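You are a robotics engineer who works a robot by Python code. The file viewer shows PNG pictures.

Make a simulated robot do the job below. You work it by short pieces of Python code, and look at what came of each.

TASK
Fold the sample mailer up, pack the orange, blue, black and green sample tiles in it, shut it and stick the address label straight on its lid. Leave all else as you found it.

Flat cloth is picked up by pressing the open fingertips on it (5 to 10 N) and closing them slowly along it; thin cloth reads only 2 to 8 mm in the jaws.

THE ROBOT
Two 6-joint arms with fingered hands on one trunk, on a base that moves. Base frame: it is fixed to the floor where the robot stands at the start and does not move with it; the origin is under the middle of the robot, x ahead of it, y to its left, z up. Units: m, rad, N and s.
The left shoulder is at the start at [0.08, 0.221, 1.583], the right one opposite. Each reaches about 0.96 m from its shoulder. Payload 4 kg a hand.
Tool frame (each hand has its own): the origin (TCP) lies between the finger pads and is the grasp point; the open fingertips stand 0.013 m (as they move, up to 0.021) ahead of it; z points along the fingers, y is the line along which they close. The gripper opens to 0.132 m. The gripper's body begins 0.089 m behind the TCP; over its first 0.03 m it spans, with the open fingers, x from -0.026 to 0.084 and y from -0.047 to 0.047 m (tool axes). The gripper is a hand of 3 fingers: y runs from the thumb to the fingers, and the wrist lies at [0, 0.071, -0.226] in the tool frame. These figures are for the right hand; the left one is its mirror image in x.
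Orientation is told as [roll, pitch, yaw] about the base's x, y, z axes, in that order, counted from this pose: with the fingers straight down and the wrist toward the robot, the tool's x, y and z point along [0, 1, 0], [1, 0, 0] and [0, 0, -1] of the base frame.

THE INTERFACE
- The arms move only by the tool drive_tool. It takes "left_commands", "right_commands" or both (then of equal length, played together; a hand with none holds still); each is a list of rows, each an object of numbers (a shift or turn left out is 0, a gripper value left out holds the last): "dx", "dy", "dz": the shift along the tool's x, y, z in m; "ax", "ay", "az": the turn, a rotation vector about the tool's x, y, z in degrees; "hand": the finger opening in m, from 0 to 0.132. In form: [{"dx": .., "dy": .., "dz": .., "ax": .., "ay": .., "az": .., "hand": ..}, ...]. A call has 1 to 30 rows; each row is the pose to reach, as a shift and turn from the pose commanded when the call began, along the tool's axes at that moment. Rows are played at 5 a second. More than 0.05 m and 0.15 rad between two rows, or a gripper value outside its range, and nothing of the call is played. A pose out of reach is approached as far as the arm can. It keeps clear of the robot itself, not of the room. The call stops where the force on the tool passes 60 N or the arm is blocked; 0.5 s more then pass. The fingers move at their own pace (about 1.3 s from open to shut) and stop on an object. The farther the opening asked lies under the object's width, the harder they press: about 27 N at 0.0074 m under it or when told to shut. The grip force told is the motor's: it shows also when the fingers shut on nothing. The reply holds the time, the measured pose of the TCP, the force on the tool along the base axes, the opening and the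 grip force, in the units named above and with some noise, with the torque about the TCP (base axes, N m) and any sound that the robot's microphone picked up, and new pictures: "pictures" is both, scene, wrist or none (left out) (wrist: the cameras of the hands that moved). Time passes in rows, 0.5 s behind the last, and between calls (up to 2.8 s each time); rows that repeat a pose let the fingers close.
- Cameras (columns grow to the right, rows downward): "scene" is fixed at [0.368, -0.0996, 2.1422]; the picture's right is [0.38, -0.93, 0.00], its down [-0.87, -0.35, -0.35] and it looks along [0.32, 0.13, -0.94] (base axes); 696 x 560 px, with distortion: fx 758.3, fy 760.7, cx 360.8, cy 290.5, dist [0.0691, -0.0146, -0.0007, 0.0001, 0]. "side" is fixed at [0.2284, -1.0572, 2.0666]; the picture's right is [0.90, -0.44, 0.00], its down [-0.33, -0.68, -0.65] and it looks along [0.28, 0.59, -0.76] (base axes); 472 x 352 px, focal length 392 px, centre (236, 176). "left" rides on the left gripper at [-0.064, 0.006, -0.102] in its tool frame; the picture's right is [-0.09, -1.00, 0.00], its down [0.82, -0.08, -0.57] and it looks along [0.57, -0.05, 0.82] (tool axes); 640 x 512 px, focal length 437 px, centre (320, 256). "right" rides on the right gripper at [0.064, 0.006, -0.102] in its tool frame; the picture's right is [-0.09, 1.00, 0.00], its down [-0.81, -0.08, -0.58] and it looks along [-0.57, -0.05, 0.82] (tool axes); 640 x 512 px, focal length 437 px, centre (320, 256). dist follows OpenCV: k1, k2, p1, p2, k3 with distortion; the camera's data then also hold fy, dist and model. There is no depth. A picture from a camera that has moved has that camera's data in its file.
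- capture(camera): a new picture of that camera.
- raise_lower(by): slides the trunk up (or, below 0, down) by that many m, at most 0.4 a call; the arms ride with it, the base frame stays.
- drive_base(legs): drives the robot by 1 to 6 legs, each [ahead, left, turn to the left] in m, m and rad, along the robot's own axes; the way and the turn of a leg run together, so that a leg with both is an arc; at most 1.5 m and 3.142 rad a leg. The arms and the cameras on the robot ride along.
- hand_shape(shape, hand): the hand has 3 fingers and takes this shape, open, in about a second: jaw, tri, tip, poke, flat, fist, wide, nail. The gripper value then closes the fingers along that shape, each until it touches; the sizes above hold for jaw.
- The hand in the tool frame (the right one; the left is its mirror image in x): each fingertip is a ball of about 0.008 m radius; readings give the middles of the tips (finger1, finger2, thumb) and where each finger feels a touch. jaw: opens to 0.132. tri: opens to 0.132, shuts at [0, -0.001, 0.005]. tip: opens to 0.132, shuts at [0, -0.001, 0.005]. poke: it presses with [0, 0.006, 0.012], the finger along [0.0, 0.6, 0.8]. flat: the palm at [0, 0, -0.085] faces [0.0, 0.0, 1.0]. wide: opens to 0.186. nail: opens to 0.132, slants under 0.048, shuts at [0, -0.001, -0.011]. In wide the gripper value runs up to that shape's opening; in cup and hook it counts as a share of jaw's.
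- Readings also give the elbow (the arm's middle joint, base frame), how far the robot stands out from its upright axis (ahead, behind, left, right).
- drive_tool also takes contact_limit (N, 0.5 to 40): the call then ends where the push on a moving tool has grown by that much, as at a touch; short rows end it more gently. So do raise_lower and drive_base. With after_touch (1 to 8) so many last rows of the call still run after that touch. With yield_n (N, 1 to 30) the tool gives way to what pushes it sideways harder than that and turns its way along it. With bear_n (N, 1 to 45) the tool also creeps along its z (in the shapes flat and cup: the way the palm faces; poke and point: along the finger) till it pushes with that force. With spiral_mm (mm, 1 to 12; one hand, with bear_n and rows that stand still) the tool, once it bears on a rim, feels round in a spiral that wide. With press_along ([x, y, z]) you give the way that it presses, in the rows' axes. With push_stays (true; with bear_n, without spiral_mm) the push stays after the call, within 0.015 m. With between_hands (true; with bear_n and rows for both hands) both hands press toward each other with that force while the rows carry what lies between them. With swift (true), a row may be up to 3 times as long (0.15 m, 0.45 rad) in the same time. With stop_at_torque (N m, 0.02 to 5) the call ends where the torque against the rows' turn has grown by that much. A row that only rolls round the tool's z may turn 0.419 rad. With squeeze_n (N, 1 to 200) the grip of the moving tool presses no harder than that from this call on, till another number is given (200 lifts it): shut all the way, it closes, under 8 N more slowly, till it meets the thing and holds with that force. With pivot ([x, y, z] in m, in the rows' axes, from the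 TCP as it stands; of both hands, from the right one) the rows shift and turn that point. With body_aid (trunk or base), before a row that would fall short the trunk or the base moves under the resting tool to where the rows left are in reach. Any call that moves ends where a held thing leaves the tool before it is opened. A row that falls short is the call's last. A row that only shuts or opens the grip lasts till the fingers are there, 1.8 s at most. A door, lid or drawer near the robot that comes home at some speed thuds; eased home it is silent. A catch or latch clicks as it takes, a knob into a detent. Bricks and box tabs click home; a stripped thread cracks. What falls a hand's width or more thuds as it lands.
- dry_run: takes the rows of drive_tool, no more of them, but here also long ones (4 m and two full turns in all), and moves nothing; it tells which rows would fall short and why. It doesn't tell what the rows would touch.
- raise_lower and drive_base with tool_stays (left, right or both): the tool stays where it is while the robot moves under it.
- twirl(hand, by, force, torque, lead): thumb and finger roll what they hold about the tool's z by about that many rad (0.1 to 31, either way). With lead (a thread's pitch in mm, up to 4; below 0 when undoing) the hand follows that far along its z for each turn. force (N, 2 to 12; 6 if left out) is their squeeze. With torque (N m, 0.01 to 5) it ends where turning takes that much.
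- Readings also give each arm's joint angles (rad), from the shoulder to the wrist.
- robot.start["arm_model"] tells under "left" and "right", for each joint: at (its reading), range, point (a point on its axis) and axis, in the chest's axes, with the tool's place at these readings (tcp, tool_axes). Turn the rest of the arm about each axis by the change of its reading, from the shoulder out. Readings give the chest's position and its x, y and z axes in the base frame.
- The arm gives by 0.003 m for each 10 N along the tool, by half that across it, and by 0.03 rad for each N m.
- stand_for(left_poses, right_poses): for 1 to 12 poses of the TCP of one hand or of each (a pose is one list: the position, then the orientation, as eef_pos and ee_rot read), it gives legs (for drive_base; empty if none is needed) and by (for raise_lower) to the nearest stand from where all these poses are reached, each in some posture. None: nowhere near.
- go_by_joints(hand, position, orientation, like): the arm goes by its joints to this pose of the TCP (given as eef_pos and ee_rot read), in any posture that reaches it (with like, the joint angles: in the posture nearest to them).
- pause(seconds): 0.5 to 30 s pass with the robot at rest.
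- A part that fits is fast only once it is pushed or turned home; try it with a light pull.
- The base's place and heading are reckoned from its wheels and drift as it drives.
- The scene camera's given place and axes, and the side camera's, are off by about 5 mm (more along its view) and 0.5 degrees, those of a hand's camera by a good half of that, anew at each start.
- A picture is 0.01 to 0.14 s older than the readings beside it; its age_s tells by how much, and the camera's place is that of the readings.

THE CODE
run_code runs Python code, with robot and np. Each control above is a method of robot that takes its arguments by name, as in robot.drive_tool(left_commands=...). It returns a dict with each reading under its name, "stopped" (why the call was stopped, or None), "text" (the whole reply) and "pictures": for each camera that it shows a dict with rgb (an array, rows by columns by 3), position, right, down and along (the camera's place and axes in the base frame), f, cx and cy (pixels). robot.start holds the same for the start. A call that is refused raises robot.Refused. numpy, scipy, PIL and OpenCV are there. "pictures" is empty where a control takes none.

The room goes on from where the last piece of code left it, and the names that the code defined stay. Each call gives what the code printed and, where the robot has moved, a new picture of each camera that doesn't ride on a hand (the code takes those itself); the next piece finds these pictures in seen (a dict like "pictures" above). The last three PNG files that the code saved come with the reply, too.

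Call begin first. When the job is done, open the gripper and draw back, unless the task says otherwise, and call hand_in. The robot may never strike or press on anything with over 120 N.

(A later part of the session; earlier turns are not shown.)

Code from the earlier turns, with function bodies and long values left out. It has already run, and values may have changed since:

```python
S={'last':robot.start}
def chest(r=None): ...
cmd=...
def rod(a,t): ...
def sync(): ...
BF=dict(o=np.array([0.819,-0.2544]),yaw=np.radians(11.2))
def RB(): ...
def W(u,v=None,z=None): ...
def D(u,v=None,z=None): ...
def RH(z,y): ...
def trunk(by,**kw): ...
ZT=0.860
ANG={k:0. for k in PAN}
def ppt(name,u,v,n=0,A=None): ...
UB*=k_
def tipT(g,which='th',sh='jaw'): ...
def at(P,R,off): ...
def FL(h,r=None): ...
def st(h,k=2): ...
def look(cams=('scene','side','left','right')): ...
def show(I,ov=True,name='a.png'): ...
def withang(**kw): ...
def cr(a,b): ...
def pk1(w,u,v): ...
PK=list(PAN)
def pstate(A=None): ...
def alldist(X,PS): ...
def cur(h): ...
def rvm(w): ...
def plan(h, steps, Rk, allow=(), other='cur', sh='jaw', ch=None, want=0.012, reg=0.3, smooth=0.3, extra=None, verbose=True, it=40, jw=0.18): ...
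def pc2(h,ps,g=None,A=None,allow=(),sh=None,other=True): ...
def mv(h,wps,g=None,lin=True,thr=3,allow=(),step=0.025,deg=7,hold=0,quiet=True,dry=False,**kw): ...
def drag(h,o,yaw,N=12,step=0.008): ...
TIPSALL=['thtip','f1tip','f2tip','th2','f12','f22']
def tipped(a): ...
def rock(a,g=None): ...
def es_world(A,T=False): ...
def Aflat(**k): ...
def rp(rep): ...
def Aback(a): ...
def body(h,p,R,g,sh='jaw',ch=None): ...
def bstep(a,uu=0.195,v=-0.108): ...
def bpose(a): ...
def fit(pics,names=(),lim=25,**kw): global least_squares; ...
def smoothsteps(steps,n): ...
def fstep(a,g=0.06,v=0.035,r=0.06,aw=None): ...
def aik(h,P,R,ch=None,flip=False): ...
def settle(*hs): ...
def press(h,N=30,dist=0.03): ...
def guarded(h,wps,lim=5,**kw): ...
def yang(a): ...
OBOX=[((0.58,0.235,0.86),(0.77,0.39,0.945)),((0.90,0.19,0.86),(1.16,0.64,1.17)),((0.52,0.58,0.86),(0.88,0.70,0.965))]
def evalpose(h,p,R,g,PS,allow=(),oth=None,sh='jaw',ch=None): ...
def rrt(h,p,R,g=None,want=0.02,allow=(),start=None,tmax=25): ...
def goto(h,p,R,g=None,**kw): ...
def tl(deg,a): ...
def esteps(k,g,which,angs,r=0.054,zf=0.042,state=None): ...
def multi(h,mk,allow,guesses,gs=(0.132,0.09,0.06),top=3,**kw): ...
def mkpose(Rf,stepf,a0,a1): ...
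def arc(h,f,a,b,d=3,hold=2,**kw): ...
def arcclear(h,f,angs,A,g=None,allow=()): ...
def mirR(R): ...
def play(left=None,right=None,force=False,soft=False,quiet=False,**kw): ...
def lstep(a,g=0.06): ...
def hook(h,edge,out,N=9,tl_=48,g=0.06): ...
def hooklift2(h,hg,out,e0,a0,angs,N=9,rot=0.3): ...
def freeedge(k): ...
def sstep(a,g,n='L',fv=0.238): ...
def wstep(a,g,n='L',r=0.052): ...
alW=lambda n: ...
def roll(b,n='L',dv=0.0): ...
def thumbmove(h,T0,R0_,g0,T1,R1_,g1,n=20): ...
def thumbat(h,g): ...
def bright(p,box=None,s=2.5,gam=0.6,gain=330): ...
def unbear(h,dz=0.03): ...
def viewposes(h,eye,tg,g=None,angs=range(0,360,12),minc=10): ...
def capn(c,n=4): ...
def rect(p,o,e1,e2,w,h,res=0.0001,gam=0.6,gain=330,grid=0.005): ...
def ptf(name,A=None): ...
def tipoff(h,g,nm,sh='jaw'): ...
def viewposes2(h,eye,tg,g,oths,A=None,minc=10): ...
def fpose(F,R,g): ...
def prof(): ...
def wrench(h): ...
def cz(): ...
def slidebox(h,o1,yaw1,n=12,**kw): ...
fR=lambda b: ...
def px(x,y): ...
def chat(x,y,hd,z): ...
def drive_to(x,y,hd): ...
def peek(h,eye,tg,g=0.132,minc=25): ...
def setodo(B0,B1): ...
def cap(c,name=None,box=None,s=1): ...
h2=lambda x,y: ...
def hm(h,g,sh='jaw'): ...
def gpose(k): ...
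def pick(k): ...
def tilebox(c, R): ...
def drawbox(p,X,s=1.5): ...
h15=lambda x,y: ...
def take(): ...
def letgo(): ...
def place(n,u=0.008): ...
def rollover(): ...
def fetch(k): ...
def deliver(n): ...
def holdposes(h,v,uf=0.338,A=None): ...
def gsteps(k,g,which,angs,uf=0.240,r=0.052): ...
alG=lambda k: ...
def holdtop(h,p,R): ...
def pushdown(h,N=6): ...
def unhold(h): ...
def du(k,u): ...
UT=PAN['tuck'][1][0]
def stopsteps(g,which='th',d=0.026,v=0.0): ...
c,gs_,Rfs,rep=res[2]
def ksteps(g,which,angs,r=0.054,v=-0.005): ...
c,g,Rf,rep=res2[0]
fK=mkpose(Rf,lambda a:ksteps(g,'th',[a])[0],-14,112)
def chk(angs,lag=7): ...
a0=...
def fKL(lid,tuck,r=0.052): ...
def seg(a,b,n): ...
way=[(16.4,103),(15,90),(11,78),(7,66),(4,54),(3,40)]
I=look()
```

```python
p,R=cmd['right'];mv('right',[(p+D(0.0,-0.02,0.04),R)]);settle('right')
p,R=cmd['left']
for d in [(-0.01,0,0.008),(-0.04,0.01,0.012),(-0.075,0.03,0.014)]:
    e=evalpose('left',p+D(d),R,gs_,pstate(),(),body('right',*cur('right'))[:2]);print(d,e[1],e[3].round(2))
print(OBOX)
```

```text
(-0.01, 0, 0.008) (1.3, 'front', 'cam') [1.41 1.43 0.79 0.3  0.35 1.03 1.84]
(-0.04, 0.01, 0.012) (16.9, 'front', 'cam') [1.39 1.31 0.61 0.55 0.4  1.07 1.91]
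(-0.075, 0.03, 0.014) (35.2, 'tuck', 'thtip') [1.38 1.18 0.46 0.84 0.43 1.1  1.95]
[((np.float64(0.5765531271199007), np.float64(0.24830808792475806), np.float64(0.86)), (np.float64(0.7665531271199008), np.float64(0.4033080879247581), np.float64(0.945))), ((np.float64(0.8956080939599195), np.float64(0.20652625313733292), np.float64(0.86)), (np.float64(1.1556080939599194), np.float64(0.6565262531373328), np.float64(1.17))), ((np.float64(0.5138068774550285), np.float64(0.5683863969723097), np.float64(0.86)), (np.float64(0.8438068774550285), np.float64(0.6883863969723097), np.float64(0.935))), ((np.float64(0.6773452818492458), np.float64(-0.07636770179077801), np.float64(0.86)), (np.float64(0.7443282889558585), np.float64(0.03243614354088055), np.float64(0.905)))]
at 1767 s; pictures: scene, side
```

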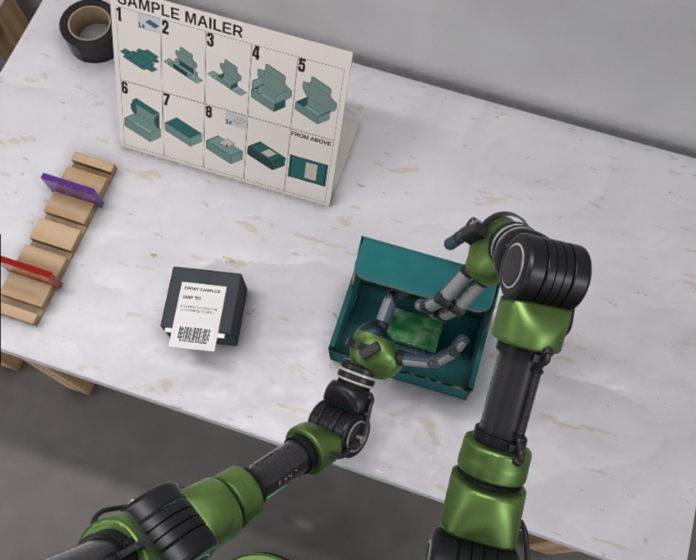

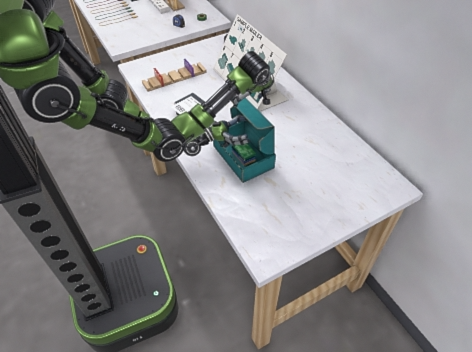

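```python
p,R=cmd['left']
mv('left',[(p+D(d),R) for d in [(-0.01,0,0.008),(-0.04,0.01,0.012),(-0.085,0.035,0.02)]],thr=-4,step=0.012);settle('left');st('left')
c_=W(0.01,0,0);OBOX[3]=((c_[0]-0.036,c_[1]-0.056,ZT),(c_[0]+0.036,c_[1]+0.056,ZT+0.045))
# closing geometry
def wedge(lid,tuck,r=0.036,d=0.036,v=0.0,nf=0.0095,nt=0.0095):
    A=withang(lid=lid,tuck=tuck);F=ppt('tuck',UT+r,v,-nf,A);T=ppt('lid',UT-d,v,-nt,A);return F,T,A
for lid,tk in [(8,73),(8,88),(25,90),(40,90),(50,88),(57,88),(57,109),(62,109),(66,107),(70,104),(80,97),(92.5,90)]:
    F,T,A=wedge(lid,tk);y=F-T;tip=ppt('tuck',0.3739,0,0,A)
    print(lid,tk,'F',F[[0,2]].round(3),'T',T[[0,2]].round(3),'dist %.4f'%np.linalg.norm(y),'tilt %.1f'%np.degrees(np.arctan2(-y[2],-y[0])),'tip',tip[[0,2]].round(4))
for gg in (0.132,0.09,0.07,0.06,0.05,0.04,0.03): print(gg,tipT(gg,'f').round(4),tipT(gg,'th').round(4))
print(ppt('front',-0.1533,0,0))
```

```text
tip [-0.0503  0.0294  0.222 ] F [-0.2  0.   0.3] touch [None, None, None]  []
8 73 F [0.031 0.244] T [0.077 0.192] dist 0.0692 tilt -48.0 tip [-0.0052  0.2414]
8 88 F [0.028 0.235] T [0.077 0.192] dist 0.0650 tilt -40.5 tip [-0.0065  0.2229]
25 90 F [-0.015  0.211] T [0.044 0.187] dist 0.0643 tilt -22.5 tip [-0.0443  0.1892]
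40 90 F [-0.047  0.182] T [0.017 0.174] dist 0.0643 tilt -7.5 tip [-0.069   0.1535]
50 88 F [-0.064  0.16 ] T [0.001 0.162] dist 0.0650 tilt 1.5 tip [-0.0818  0.1283]
57 88 F [-0.073  0.142] T [-0.009  0.152] dist 0.0650 tilt 8.5 tip [-0.0868  0.1084]
57 109 F [-0.063  0.133] T [-0.009  0.152] dist 0.0573 tilt 19.0 tip [-0.0636  0.0966]
62 109 F [-0.067  0.121] T [-0.015  0.144] dist 0.0573 tilt 24.0 tip [-0.0648  0.0841]
66 107 F [-0.071  0.111] T [-0.019  0.137] dist 0.0581 tilt 27.0 tip [-0.0673  0.0744]
70 104 F [-0.075  0.101] T [-0.023  0.13 ] dist 0.0593 tilt 29.5 tip [-0.0704  0.0647]
80 97 F [-0.081  0.075] T [-0.031  0.112] dist 0.0619 tilt 36.0 tip [-0.0746  0.0392]
92.5 90 F [-0.081  0.042] T [-0.035  0.087] dist 0.0643 tilt 45.0 tip [-0.0714  0.0063]
0.132 [0.    0.074 0.005] [ 0.    -0.075  0.004]
0.09 [0.    0.053 0.005] [ 0.    -0.054  0.004]
0.07 [0.    0.043 0.005] [ 0.    -0.044  0.004]
0.06 [0.    0.038 0.005] [ 0.    -0.039  0.004]
0.05 [0.    0.033 0.005] [ 0.     -0.0339  0.004 ]
0.04 [0.    0.028 0.005] [ 0.     -0.0288  0.004 ]
0.03 [0.    0.023 0.005] [ 0.     -0.0237  0.004 ]
[-0.0784  0.      0.0786]
at 1771 s; pictures: scene, side
```

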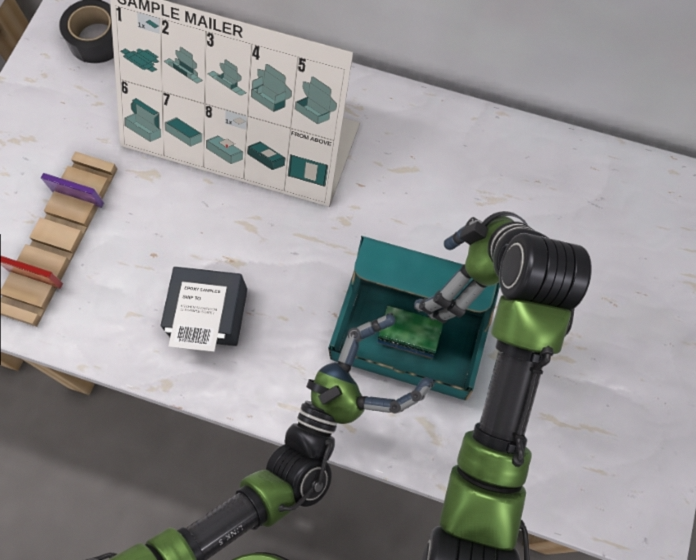

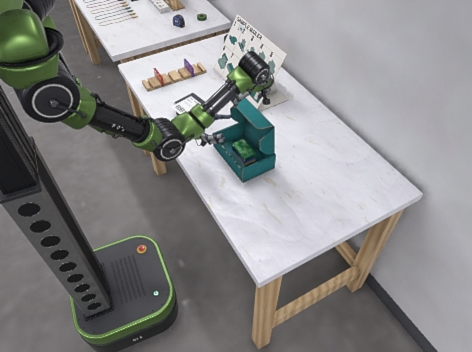

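```python
VC=0.0
def Rt(t): t=np.radians(t);return RH([np.sin(t),0,-np.cos(t)],[-np.cos(t),0,-np.sin(t)])
def poseF(lid,tk,t,gg,r=0.036):
    F,T,A=wedge(lid,tk,r=r,v=VC);R=Rt(t);return at(F,R,tipT(gg,'f')),R,gg
def poseB(lid,tk,r=0.036,d=0.036,sq=0.0):
    F,T,A=wedge(lid,tk,r=r,d=d,v=VC);y=F-T;t=np.degrees(np.arctan2(-y[2],-y[0]));gg=np.linalg.norm(y)-0.0168-sq;R=Rt(t)
    return at((F+T)/2,R,(tipT(gg,'f')+tipT(gg,'th'))/2),R,gg
def poseT(lid,t,gg,d=0.036):
    F,T,A=wedge(lid,90,d=d,v=VC);R=Rt(t);return at(T,R,tipT(gg,'th')),R,gg
alC=[(['tuck'],['f1tip','f2tip'],0.03),(['lid'],['thtip'],0.03),(['tuck'],['f12','f22'],0.01),(['lid'],['th2'],0.01)]
seqC=[((8,73),poseF(8,73,0,0.07)),((8,88),poseF(8,88,0,0.07)),((25,90),poseF(25,90,0,0.07)),((40,90),poseF(40,90,0,0.07)),((50,88),poseB(50,88)),((57,88),poseB(57,88)),((57,109),poseB(57,109)),((64,109),poseB(64,109)),((70,106),poseB(70,106)),((70,95),poseT(70,24,0.075)),((80,92),poseT(80,20,0.08)),((92.5,90),poseT(92.5,15,0.08))]
for (l,t),(p,R,gg) in seqC:
    e=evalpose('right',p,R,gg,pstate(withang(lid=l,tuck=t)),alC);print(l,t,round(gg,4),e[1],e[3].round(2),round(e[2][5],2))
```

```text
8 73 0.07 (13.4, 'tuck', 'f22') [1.5  1.37 1.63 0.58 2.69 0.95 0.13] -1.06
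8 88 0.07 (14.3, 'tuck', 'f12') [1.5  1.39 1.61 0.57 2.69 0.96 0.13] -1.04
25 90 0.07 (15.1, 'tuck', 'f12') [1.49 1.54 1.38 0.95 2.68 0.9  0.14] -1.1
40 90 0.07 (15.3, 'tuck', 'f12') [1.47 1.65 1.21 1.13 2.67 0.92 0.16] -1.09
50 88 0.0482 (14.9, 'lid', 'th2') [1.45 1.57 1.03 1.22 2.65 0.95 0.19] -1.06
57 88 0.0482 (14.9, 'lid', 'th2') [1.43 1.46 0.85 1.14 2.58 1.08 0.24] -0.93
57 109 0.0405 (14.2, 'lid', 'th2') [1.41 1.37 0.7  1.1  2.43 1.28 0.36] -0.73
64 109 0.0405 (14.2, 'lid', 'th2') [1.39 1.3  0.58 1.09 2.25 1.43 0.55] -0.58
70 106 0.0417 (12.9, 'front', 'f12') [1.37 1.25 0.52 1.12 2.04 1.53 0.75] -0.48
70 95 0.075 (13.8, 'lid', 'th2') [1.38 1.26 0.53 1.08 2.25 1.42 0.56] -0.59
80 92 0.08 (14.2, 'lid', 'th2') [1.38 1.26 0.53 1.1  2.31 1.38 0.51] -0.63
92.5 90 0.08 (14.6, 'lid', 'th2') [1.39 1.3  0.58 1.17 2.39 1.34 0.46] -0.67
at 1771 s; pictures: none, as the robot has not moved
```

```python
def stopL(rho,pit,gg,zc=0.05,vc=0.0,gapu=0.0):
    # y along +v (fingers left), rolled by rho about u (hand leaning in from the left), pitched by pit about v
    R0=np.stack([[-1,0,0],[0,1,0],[0,0,-1]],1).astype(float)
    Rl=rod([0,1,0],np.radians(pit))@rod([1,0,0],np.radians(-rho))@R0
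    f=tipT(gg,'f')+[0.012,0,0];t=tipT(gg,'th')
    # turn about vertical so that finger1 and thumb have the same u
    d=Rl@(f-t);Rl=rod([0,0,1],np.arctan2(d[0],d[1]))@Rl
    mid=Rl@((f+t)/2);ub=UB+zc*np.tan(np.radians(90-ANG['back']))+0.0015+0.009+gapu
    P=np.array([ub,vc,zc])-mid
    return W(P),RB()@Rl,(P+Rl@f).round(3),(P+Rl@t).round(3)
alB=[(['back'],TIPSALL,0.03),(['back'],['th2','f12','f22'],0.008)]
A57=withang(lid=57,tuck=88)
for rho in (0,15,30):
  for pit in (-10,0,10,20):
    for gg in (0.06,):
        p,R,f,t=stopL(rho,pit,gg)
        out=[]
        for (l,tk),(pr,Rr,gr) in (seqC[4],seqC[5],seqC[7],seqC[11]):
            e=evalpose('left',p,R,gg,pstate(withang(lid=l,tuck=tk)),alB,body('right',pr,Rr,gr)[:2]);d=e[0][len(PK)+1].min();out.append((e[1],round(d*1000)))
        print(rho,pit,gg,f,t,out[1][0],[o[1] for o in out],e[3].min().round(2),e[3].argmin())
```

```text
0 -10 0.06 [0.088 0.039 0.048] [ 0.088 -0.039  0.052] (-6.6, 'back', 'th1') [0, 14, 35, 65] -0.7 3
0 0 0.06 [0.088 0.039 0.05 ] [ 0.088 -0.039  0.05 ] (-2.3, 'back', 'th1') [23, 37, 59, 86] -1.09 3
0 10 0.06 [0.088 0.039 0.051] [ 0.088 -0.039  0.049] (2.5, 'back', 'th1') [31, 47, 83, 106] -1.52 3
0 20 0.06 [0.088 0.039 0.052] [ 0.088 -0.039  0.048] (7.4, 'back', 'th1') [35, 49, 103, 108] -1.99 3
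15 -10 0.06 [0.088 0.037 0.039] [ 0.088 -0.037  0.061] (-3.7, 'back', 'f21') [17, 28, 45, 69] -0.78 3
15 0 0.06 [0.088 0.038 0.04 ] [ 0.088 -0.038  0.06 ] (-0.9, 'lid', 'th2') [36, 48, 66, 90] -1.19 3
15 10 0.06 [0.088 0.038 0.041] [ 0.088 -0.038  0.059] (1.9, 'lid', 'th2') [57, 69, 87, 105] -1.63 3
15 20 0.06 [0.088 0.038 0.042] [ 0.088 -0.038  0.058] (5.0, 'lid', 'th2') [63, 74, 107, 107] -2.1 3
30 -10 0.06 [0.088 0.033 0.03 ] [ 0.088 -0.033  0.07 ] (-7.2, 'back', 'f20') [36, 44, 58, 79] -1.02 3
30 0 0.06 [0.088 0.034 0.03 ] [ 0.088 -0.034  0.07 ] (-0.2, 'lid', 'th2') [54, 64, 79, 100] -1.47 3
30 10 0.06 [0.088 0.034 0.032] [ 0.088 -0.034  0.068] (-1.7, 'ob1', 'body') [72, 83, 95, 103] -1.94 3
30 20 0.06 [0.088 0.035 0.034] [ 0.088 -0.035  0.066] (2.9, 'lid', 'th2') [86, 94, 103, 104] -2.41 3
at 1771 s; pictures: none, as the robot has not moved
```

```python
print(S['last']['chest position'],{k:v for k,v in S['last'].items() if 'stand' in k or 'ahead' in k})
x0,y0,h0=S['last']['robot x, y, heading']
for dx in (0,0.05,0.10):
  for z in (1.55,1.47,1.40,1.33):
    ch=chat(x0+dx,y0,h0,z)
    mr=[evalpose('right',p,R,gg,pstate(withang(lid=l,tuck=t)),alC,ch=ch)[3] for (l,t),(p,R,gg) in seqC];mr=np.array(mr).min(0)
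    ml=[]
    for rho,pit in ((0,0),(0,10),(15,5)):
        p,R,f,t=stopL(rho,pit,0.06,zc=0.06);mg=evalpose('left',p,R,0.06,pstate(A57),alB,ch=ch)[3];ml.append((round(float(mg.min()),2),int(mg.argmin())))
    print(dx,z,'right',mr.min().round(2),mr.argmin(),'left',ml)
```

```text
[0.0864, -0.0221, 1.5512] {'stands out': [0.757, 0.29, 0.318, 0.304]}
0 1.55 right 0.13 6 left [(-1.03, 3), (-1.47, 3), (-1.35, 3)]
0 1.47 right 0.1 6 left [(-0.6, 3), (-1.05, 3), (-0.9, 3)]
0 1.4 right 0.08 6 left [(-0.28, 3), (-0.74, 3), (-0.56, 3)]
0 1.33 right 0.06 6 left [(-0.03, 3), (-0.51, 3), (-0.29, 3)]
0.05 1.55 right 0.14 6 left [(-0.53, 3), (-0.96, 3), (-0.85, 3)]
0.05 1.47 right 0.1 6 left [(-0.07, 3), (-0.51, 3), (-0.37, 3)]
0.05 1.4 right 0.08 6 left [(0.27, 3), (-0.19, 3), (-0.01, 3)]
0.05 1.33 right 0.06 6 left [(0.38, 5), (0.06, 3), (0.28, 3)]
0.1 1.55 right 0.15 6 left [(-0.04, 3), (-0.46, 3), (-0.35, 3)]
0.1 1.47 right 0.12 6 left [(0.45, 3), (0.01, 3), (0.16, 3)]
0.1 1.4 right 0.09 6 left [(0.42, 5), (0.36, 3), (0.41, 5)]
0.1 1.33 right 0.06 6 left [(0.28, 5), (0.24, 5), (0.3, 5)]
at 1771 s; pictures: none, as the robot has not moved
```

```python
ch1=chat(x0+0.10,y0,h0,1.45)
p,R,f,t=stopL(5,3,0.06,zc=0.058);pSL,RSL=p,R
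print(evalpose('left',p,R,0.06,pstate(A57),alB,ch=ch1)[1::2])
stL=(W(-0.03,0.19,0.27),RSL);stR=(W(0.03,-0.04,0.34),Rt(3))
for h,(p,R) in (('left',stL),('right',stR)):
    for ch in (None,chat(x0+0.10,y0,h0,1.55),ch1):
        e=evalpose(h,p,R,0.07,pstate(),(),ch=ch);print(h,e[1],e[3].round(2))
```

```text
((-0.2, 'lid', 'th2'), array([1.6821, 1.4648, 1.6281, 0.421 , 2.0768, 0.5265, 1.3087]))
left (58.5, 'tuck', 'thtip') [1.76 1.62 1.54 1.13 2.   0.02 1.19]
left (58.5, 'tuck', 'thtip') [ 1.74  1.45  1.1   0.74  1.94 -0.09  1.08]
left (58.5, 'tuck', 'thtip') [ 1.74  1.59  1.37  0.63  1.79 -0.23  0.82]
right (82.9, 'tuck', 'f1tip') [1.55 1.5  1.48 1.12 2.73 0.64 0.03]
right (82.9, 'tuck', 'f1tip') [1.48 1.59 1.1  0.73 2.69 0.46 0.06]
right (82.9, 'tuck', 'f1tip') [1.48 1.55 1.37 0.67 2.68 0.23 0.02]
at 1771 s; pictures: none, as the robot has not moved
```

```python
stL=(W(-0.03,0.19,0.22),rod(D(0,1,0),np.radians(-25))@RSL);stR=(W(0.02,-0.04,0.33),Rt(22))
okk=True
for h,(p,R) in (('left',stL),('right',stR)):
    for ch in (None,chat(x0+0.10,y0,h0,1.55),ch1):
        e=evalpose(h,p,R,0.07,pstate(),(),ch=ch);print(h,e[1],e[3].round(2));okk&=e[3].min()>0.1
if okk:
    goto('right',*stR,0.07);goto('left',*stL,0.06)
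    I=look();fit(list(I.values()),['lid','tuck'],search=(0.005,0.003));show(I,True,'a.png')
    Bh=dict(o=BF['o'].copy(),yaw=BF['yaw'])
    fit([capn('scene'),capn('side')],[],search=(0.005,0.003));Bf=dict(o=BF['o'].copy(),yaw=BF['yaw']);BF.update(Bh)
```

```text
left (51.3, 'wingL', 'thtip') [1.76 1.4  1.01 0.86 2.1  0.34 1.53]
left (51.3, 'wingL', 'thtip') [1.73 1.15 0.55 0.55 2.08 0.27 1.51]
left (51.3, 'wingL', 'thtip') [1.73 1.28 0.79 0.38 2.02 0.06 1.28]
right (60.3, 'tuck', 'f1tip') [1.52 1.57 1.08 0.86 2.64 0.94 0.08]
right (60.3, 'tuck', 'f1tip') [1.43 1.36 0.68 0.54 2.57 0.82 0.12]
right (60.3, 'tuck', 'f1tip') [1.43 1.53 0.97 0.43 2.59 0.55 0.04]
at 1771 s; pictures: none, as the robot has not moved
```

```python
fin={}
for h,P,R0,gg in (('left',(-0.02,0.20,0.20),stL[1],0.06),('right',(0.02,-0.06,0.31),Rt(18),0.07)):
    Rf_,c_,rep_=plan(h,[(np.array(P),np.zeros(3),gg,dict(ANG))],[R0],(),other=None,ch=ch1,want=0.03,jw=0.25);rp(rep_);fin[h]=(W(P),Rf_(0),gg)
dch=ch1[0]-chest()[0];print(dch)
for h in ('right','left'):
    p,R,gg=fin[h];print(evalpose(h,p-dch,R,gg,pstate())[1::2]);goto(h,p-dch,R,gg)
I=look();fit(list(I.values()),['lid','tuck'],search=(0.005,0.003));show(I,True,'a.png')
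Bh=dict(o=BF['o'].copy(),yaw=BF['yaw'])
fit([capn('scene'),capn('side')],[],search=(0.005,0.003));Bf=dict(o=BF['o'].copy(),yaw=BF['yaw']);BF.update(Bh)
```

```text
cost 0.00 worst ((49.5, 'wingL', 'th2'), 0) joint (np.float64(0.25), 5, 0)
   z [ 0.47 -0.07 -0.88] y [ 0.09  1.   -0.03]
[(49.5, 'wingL', 'th2', 0.25, 5)]
cost 0.00 worst ((40.9, 'tuck', 'f1tip'), 0) joint (np.float64(0.25), 6, 0)
   z [ 0.37  0.05 -0.93] y [-0.91  0.22 -0.35]
[(40.9, 'tuck', 'f1tip', 0.25, 6)]
[ 0.0989 -0.0022 -0.1012]
((175.2, 'tuck', 'thtip'), array([1.4748, 1.4974, 0.9312, 0.4393, 2.528 , 0.5544, 0.2489]))
Traceback (most recent call last):
  File "code207", line 7, in <module>
    p,R,gg=fin[h];print(evalpose(h,p-dch,R,gg,pstate())[1::2]);goto(h,p-dch,R,gg)
                                                               ~~~~^^^^^^^^^^^^^^
  File "code65", line 70, in goto
    if np.linalg.norm(cmd[h][0]-p)>0.0015: play(**{h:[(np.array(p),R)]},quiet=True)
                                           ~~~~^^^^^^^^^^^^^^^^^^^^^^^^^^^^^^^^^^^^
  File "code70", line 16, in play
    if 'every row is in reach' not in dr: raise Exception('dry: '+dr['text'][:400])
                                          ^^^^^^^^^^^^^^^^^^^^^^^^^^^^^^^^^^^^^^^^^
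Exception: dry: right hand would fall short: row 1 (row 1: joint 6 at its end (1 is at the shoulder); short by 0.004 m and 2.758 rad; no clear posture reaches the last pose from here; with body_aid the robot looks for a place from which the rows are in reach)
right fingertips at the last pose, as now bent (base frame): [[0.724, -0.081, 1.268], [0.72, -0.104, 1.265], [0.637, -0.076, 1.265]]
at 1775 s; pictures: scene, side
```

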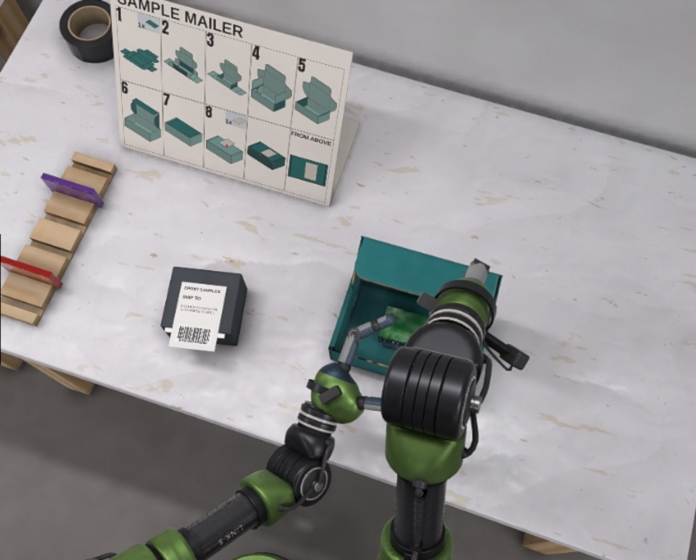

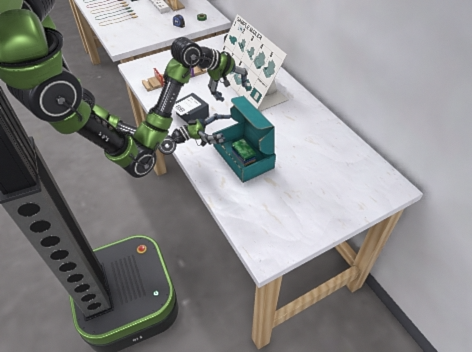

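```python
R0=np.array([[0,1,0],[1,0,0],[0,0,-1.]])
sync()
print(np.abs(cmd['right'][1]-fin['right'][1]).max(),cmd['left'][1].round(2))
import types,dis
def gnames(co):
    s={i.argval for i in dis.get_instructions(co) if i.opname=='LOAD_GLOBAL'}
    for c_ in co.co_consts:
        if isinstance(c_,types.CodeType): s|=gnames(c_)
    return s
USED={}
for n_,f_ in list(globals().items()):
    if isinstance(f_,types.FunctionType) and f_.__code__.co_filename.startswith('code'):
        for s_ in gnames(f_.__code__):
            if s_ in globals() and not isinstance(globals()[s_],(types.ModuleType,type)): USED.setdefault(s_,[]).append(n_)
mine='f t p R g c d e y F T A z l x0 y0 h0 ch mr ml out steps way seg chk wedge Rt fin stL stR ch1 R2 Rf2 c2 pe Re pL RL names n k VC I a a0 b h P gg dx rho pit tk lid tip nm PS e2 p0 alS alC alB Bh Bf dch rep Rf c_ poseF poseB poseT stopL okk tipL cur_p seqC A57'.split()
print({m:USED[m] for m in mine if m in USED})
print(sorted(k_ for k_ in USED if not callable(globals()[k_])))
```

```text
0.004302698239251321 [[-0.29 -0.61  0.74]
 [ 0.13 -0.79 -0.6 ]
 [ 0.95 -0.07  0.31]]
{'g': ['bstep', 'bpose', 'chk', 'fKL'], 'wedge': ['poseF', 'poseB', 'poseT'], 'Rt': ['poseF', 'poseB', 'poseT'], 'VC': ['poseF', 'poseB', 'poseT'], 'alS': ['chk'], 'Rf': ['fKL']}
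['A0', 'A1', 'ANG', 'BF', 'CAL', 'CAM', 'ESk', 'ESp', 'ESt', 'F0', 'FJ', 'FLIP', 'HE', 'HELD', 'OBOX', 'OBST', 'ODO', 'PAN', 'PARK', 'PE', 'PE2', 'PK', 'PP', 'R0', 'Rg', 'Rl', 'Rp', 'Rp0', 'Rr', 'S', 'S1', 'TILE', 'TIPS', 'TIPSALL', 'TL_L', 'TL_R', 'U', 'UB', 'UT', 'V', 'VB', 'VC', 'WR', 'ZT', '_AM', '_HM', '_REF', 'alK', 'alS', 'cH', 'cT', 'cmd', 'cpt', 'g', 'gs_', 'ims', 'nT', 'obs', 'piv', 'pl', 'pp0', 'res', 'rng', 'robot', 'sc', 'zl']
at 1775 s; pictures: none, as the robot has not moved
```

```python
h='left';p,R,gg=fin[h];print(evalpose(h,p-dch,R,gg,pstate())[1::2]);goto(h,p-dch,R,gg)
I=look();fit(list(I.values()),['lid','tuck'],search=(0.005,0.003));show(I,True,'a.png')
Bh=dict(o=BF['o'].copy(),yaw=BF['yaw'])
fit([capn('scene'),capn('side')],[],search=(0.005,0.003));Bf=dict(o=BF['o'].copy(),yaw=BF['yaw']);BF.update(Bh)
for h in ('left','right'):
    for s_ in (0.25,0.5,0.75,1):
        p,R=cmd[h];print(h,evalpose(h,p+[0.1*s_,0,0],R,0.07,pstate(),ch=chat(x0+0.1*s_,y0,h0,1.55))[1],evalpose(h,p+[0.1,0,-0.1*s_],R,0.07,pstate(),ch=chat(x0+0.1,y0,h0,1.55-0.1*s_))[1])
```

```text
((144.2, 'tuck', 'thtip'), array([1.7021, 1.1874, 0.6272, 0.3714, 2.06  , 0.249 , 1.3818]))
fit n [170, 345, 80, 111] med 0.5 o [ 0.7524 -0.0255] yaw 5.96 {'lid': (6.8, np.int64(104)), 'tuck': (73.7, np.int64(91))}
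fit n [169, 362] med 0.46 o [ 0.7528 -0.025 ] yaw 5.97 {}
left (124.7, 'tuck', 'thtip') (63.8, 'tuck', 'thtip')
left (105.9, 'tuck', 'thtip') (56.1, 'tuck', 'th2')
left (89.8, 'tuck', 'thtip') (55.3, 'tuck', 'th2')
left (78.1, 'tuck', 'thtip') (48.4, 'wingL', 'th2')
right (163.4, 'tuck', 'f1tip') (113.5, 'tuck', 'f1tip')
right (151.6, 'tuck', 'f1tip') (88.8, 'tuck', 'f1tip')
right (143.1, 'tuck', 'f1tip') (64.3, 'tuck', 'f1tip')
right (138.3, 'tuck', 'f1tip') (40.2, 'tuck', 'f1tip')
at 1787 s; pictures: scene, side, a.png
```

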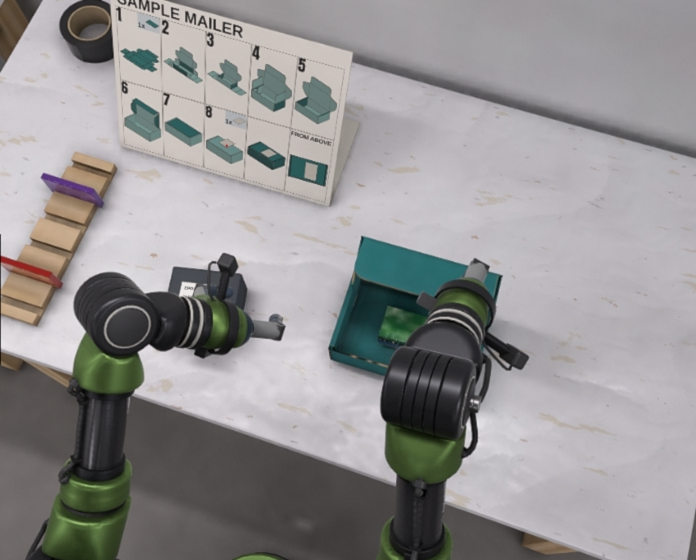

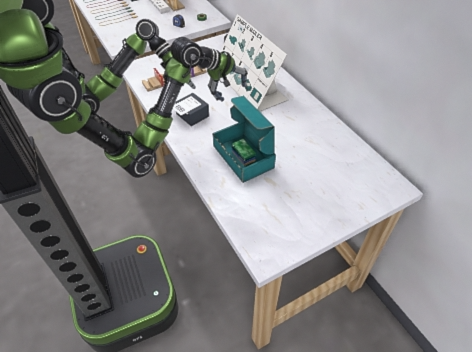

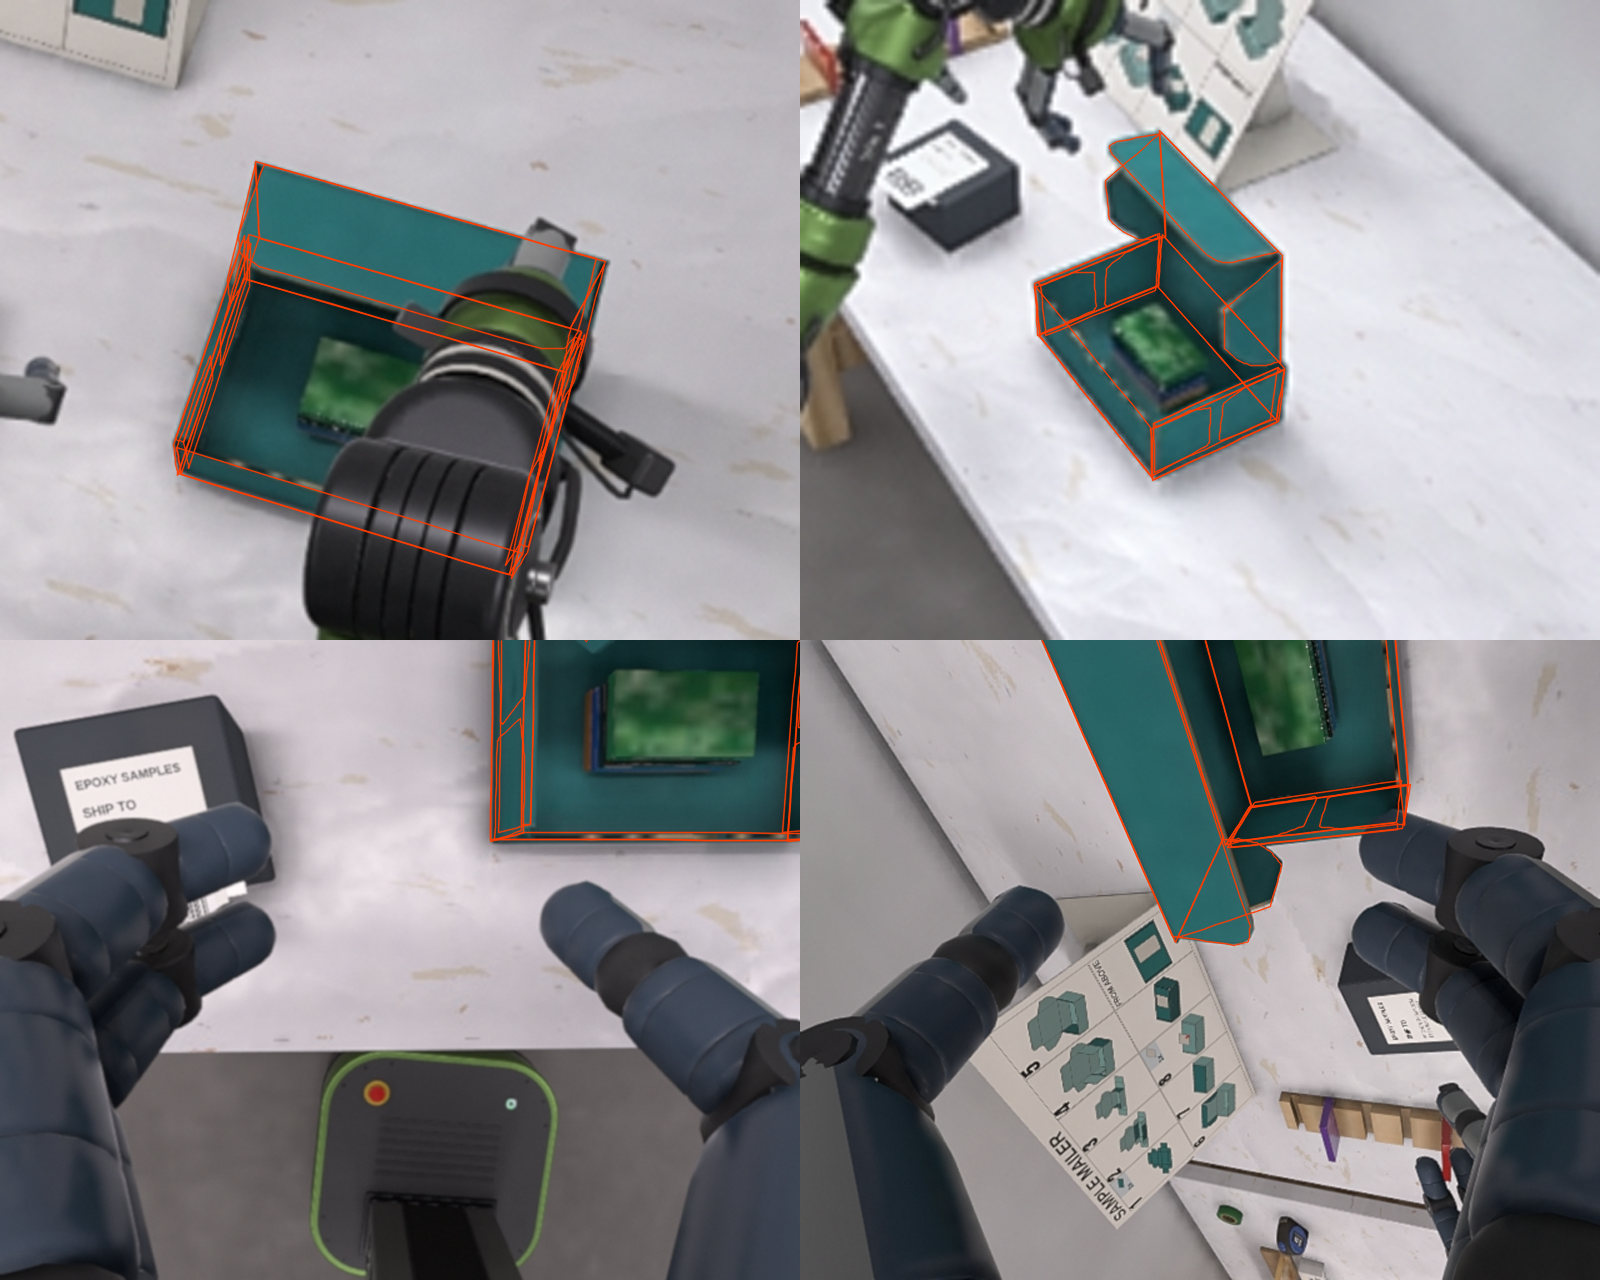

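```python
BF0=dict(o=Bf['o'].copy(),yaw=Bf['yaw'])
drive_to(x0+0.10,y0,h0)
P1=[cap('left'),cap('right')]
trunk(-0.10)
P2=[cap('left'),cap('right')]
fit(P1+P2,[],search=(0.008,0.005,0.003));print(BF['o']-BF0['o'],np.degrees(BF['yaw']-BF0['yaw']))
show({'a':P1[0],'b':P1[1],'c':P2[0],'d':P2[1]},True,'a.png')
```

```text
[0.181, -0.0228, -0.018] None [0.1835, -0.023, 1.5506]
[0.1864, -0.0225, 1.4518] None
fit n [114, 69, 59, 81] med 0.42 o [ 0.7538 -0.0245] yaw 6.49 {}
[0.001  0.0005] 0.5201574424622364
at 1791 s; pictures: scene, side, a.png
```

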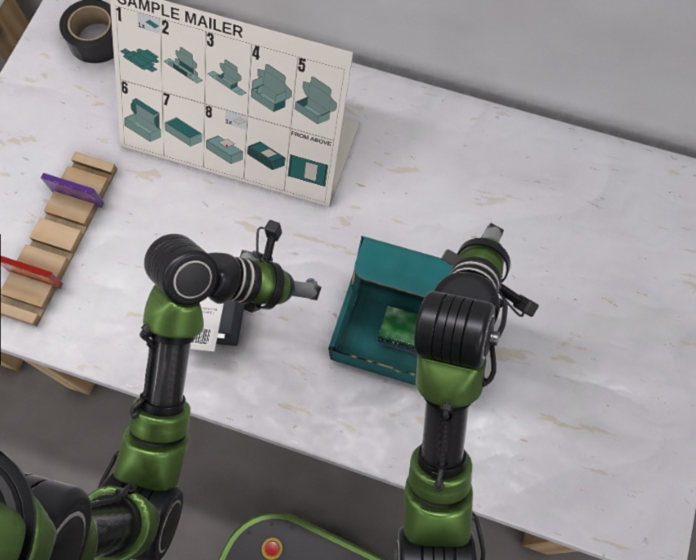

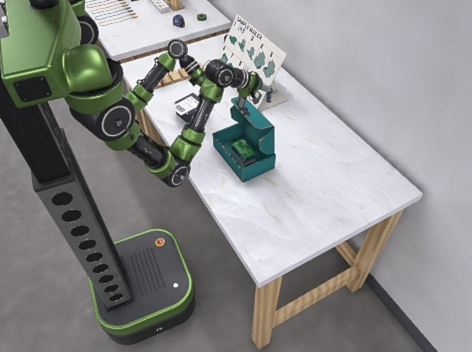

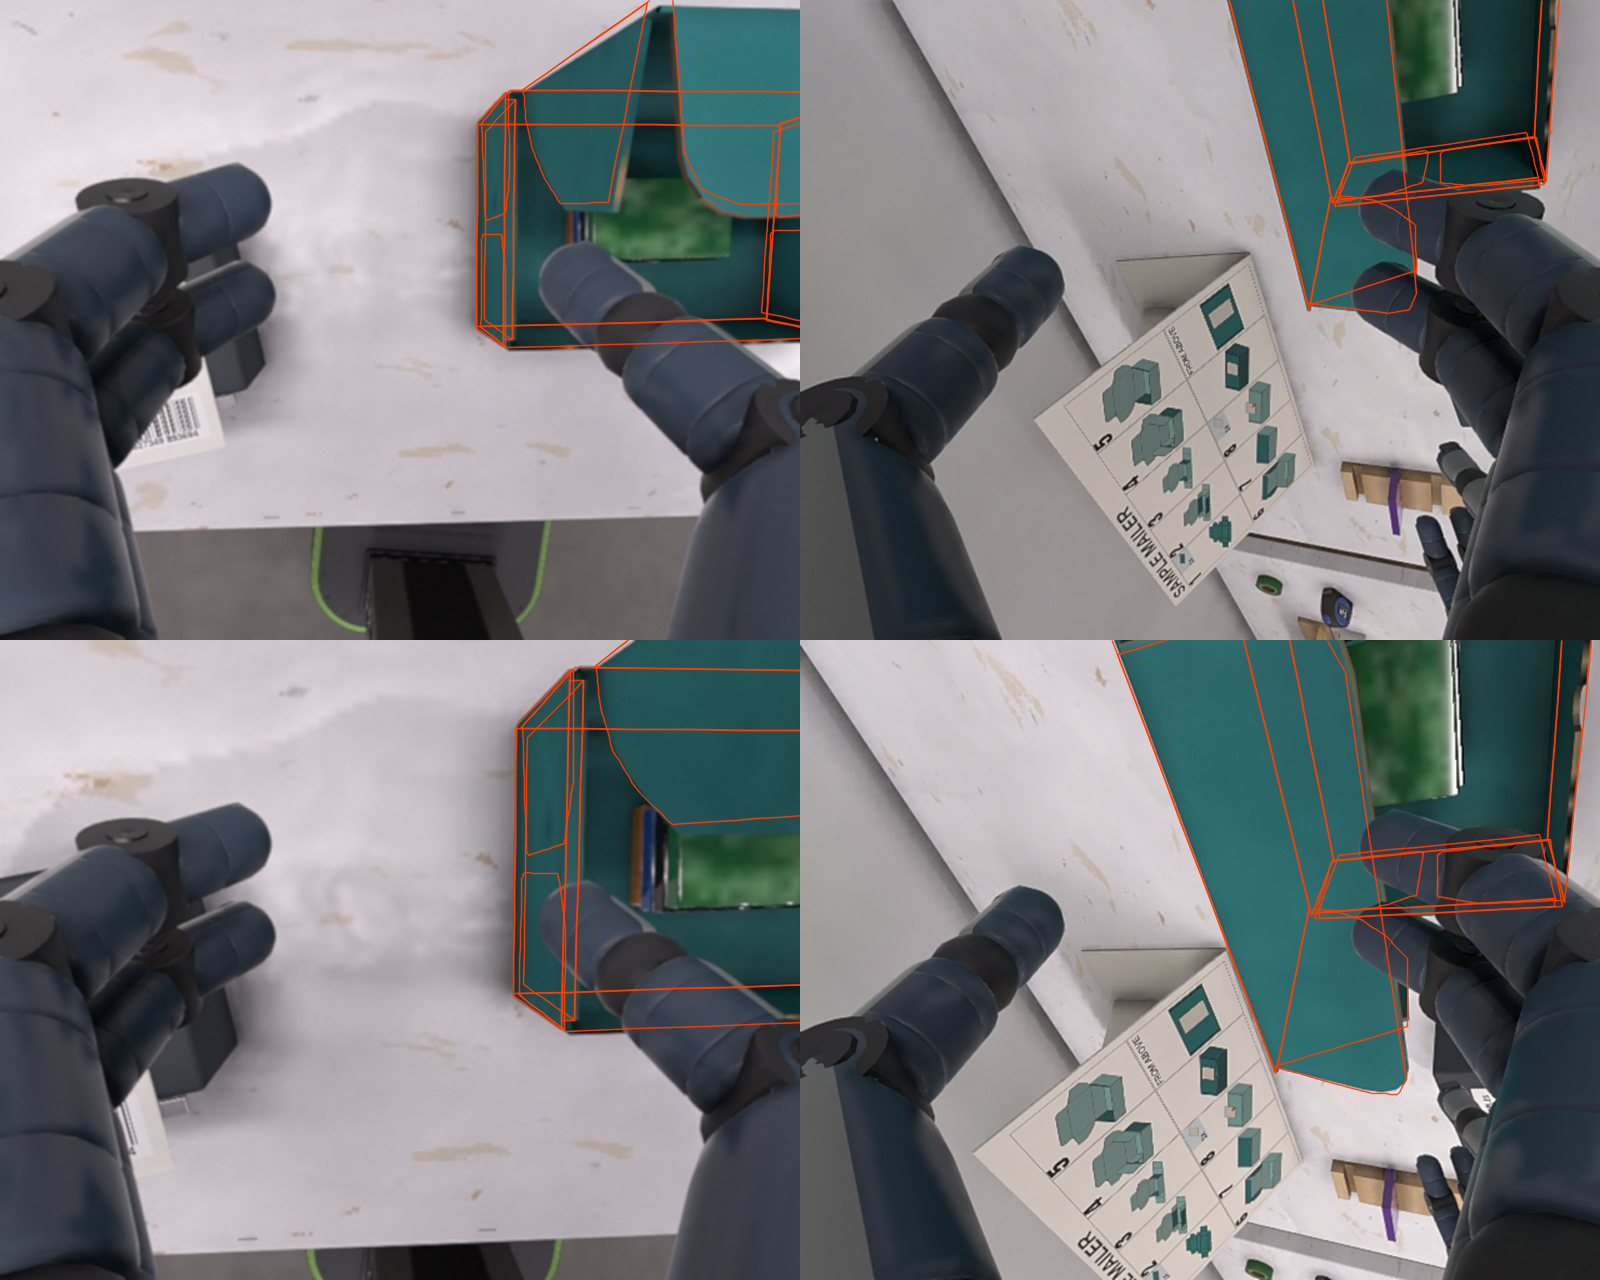

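```python
BF['yaw']=BF0['yaw']+np.radians(0.4);setodo(BF0,BF)
for l_,t_,ti in ((7,50,4),(7,74,4),(7,88,4),(25,90,2),(40,90,0)):
    p,R,gg=poseF(l_,t_,ti,0.07);e=evalpose('right',p,R,gg,pstate(withang(lid=l_,tuck=max(t_,73))),alC);print(l_,t_,e[1],e[3].round(2))
p,R,gg=poseF(7,74,4,0.07)
goto('right',p+[0,0,0.025],R,0.07)
for dz in (0.012,0.005,0.0,-0.004,-0.008):
    play(right=[(p+[0,0,dz],R)]*3,quiet=True);print(dz,end='');st('right',0)
I=look();fit(list(I.values()),['lid','tuck'],search=(0.008,0.005,0.003));show(I,True,'a.png')
```

```text
7 50 (26.3, 'tuck', 'f12') [1.44 1.55 1.33 0.96 2.65 0.53 0.1 ]
7 74 (13.0, 'tuck', 'f12') [1.43 1.59 1.27 0.93 2.65 0.54 0.11]
7 88 (14.0, 'tuck', 'f12') [1.43 1.61 1.24 0.92 2.65 0.55 0.11]
25 90 (15.1, 'tuck', 'f12') [1.41 1.59 1.05 0.8  2.64 0.51 0.13]
40 90 (15.3, 'tuck', 'f22') [1.39 1.51 0.9  0.76 2.64 0.51 0.15]
0.012  tip [ 0.0331 -0.0137  0.2584] F [0.6 0.5 0. ] touch [None, None, None]  []
0.005  tip [ 0.0317 -0.013   0.2505] F [-0.1  0.3 -0.1] touch [None, None, None]  []
0.0  tip [ 0.0328 -0.0127  0.2469] F [0.2 0.  1. ] touch [None, [0.033, 0.0122, 0.2368], None]  []
-0.004  tip [ 0.0331 -0.0118  0.2418] F [-0.2 -0.6  2.1] touch [[0.0338, -0.0089, 0.2319], [0.0323, 0.0133, 0.2309], None]  []
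-0.008  tip [ 0.0332 -0.0123  0.2381] F [-0.5 -0.8  2.6] touch [[0.0326, -0.0104, 0.2279], [0.0323, 0.013, 0.2277], None]  []
fit n [220, 338, 53, 85] med 0.49 o [ 0.755 -0.025] yaw 6.42 {'lid': (7.3, np.int64(97)), 'tuck': (86.8, np.int64(51))}
at 1798 s; pictures: scene, side, a.png
```

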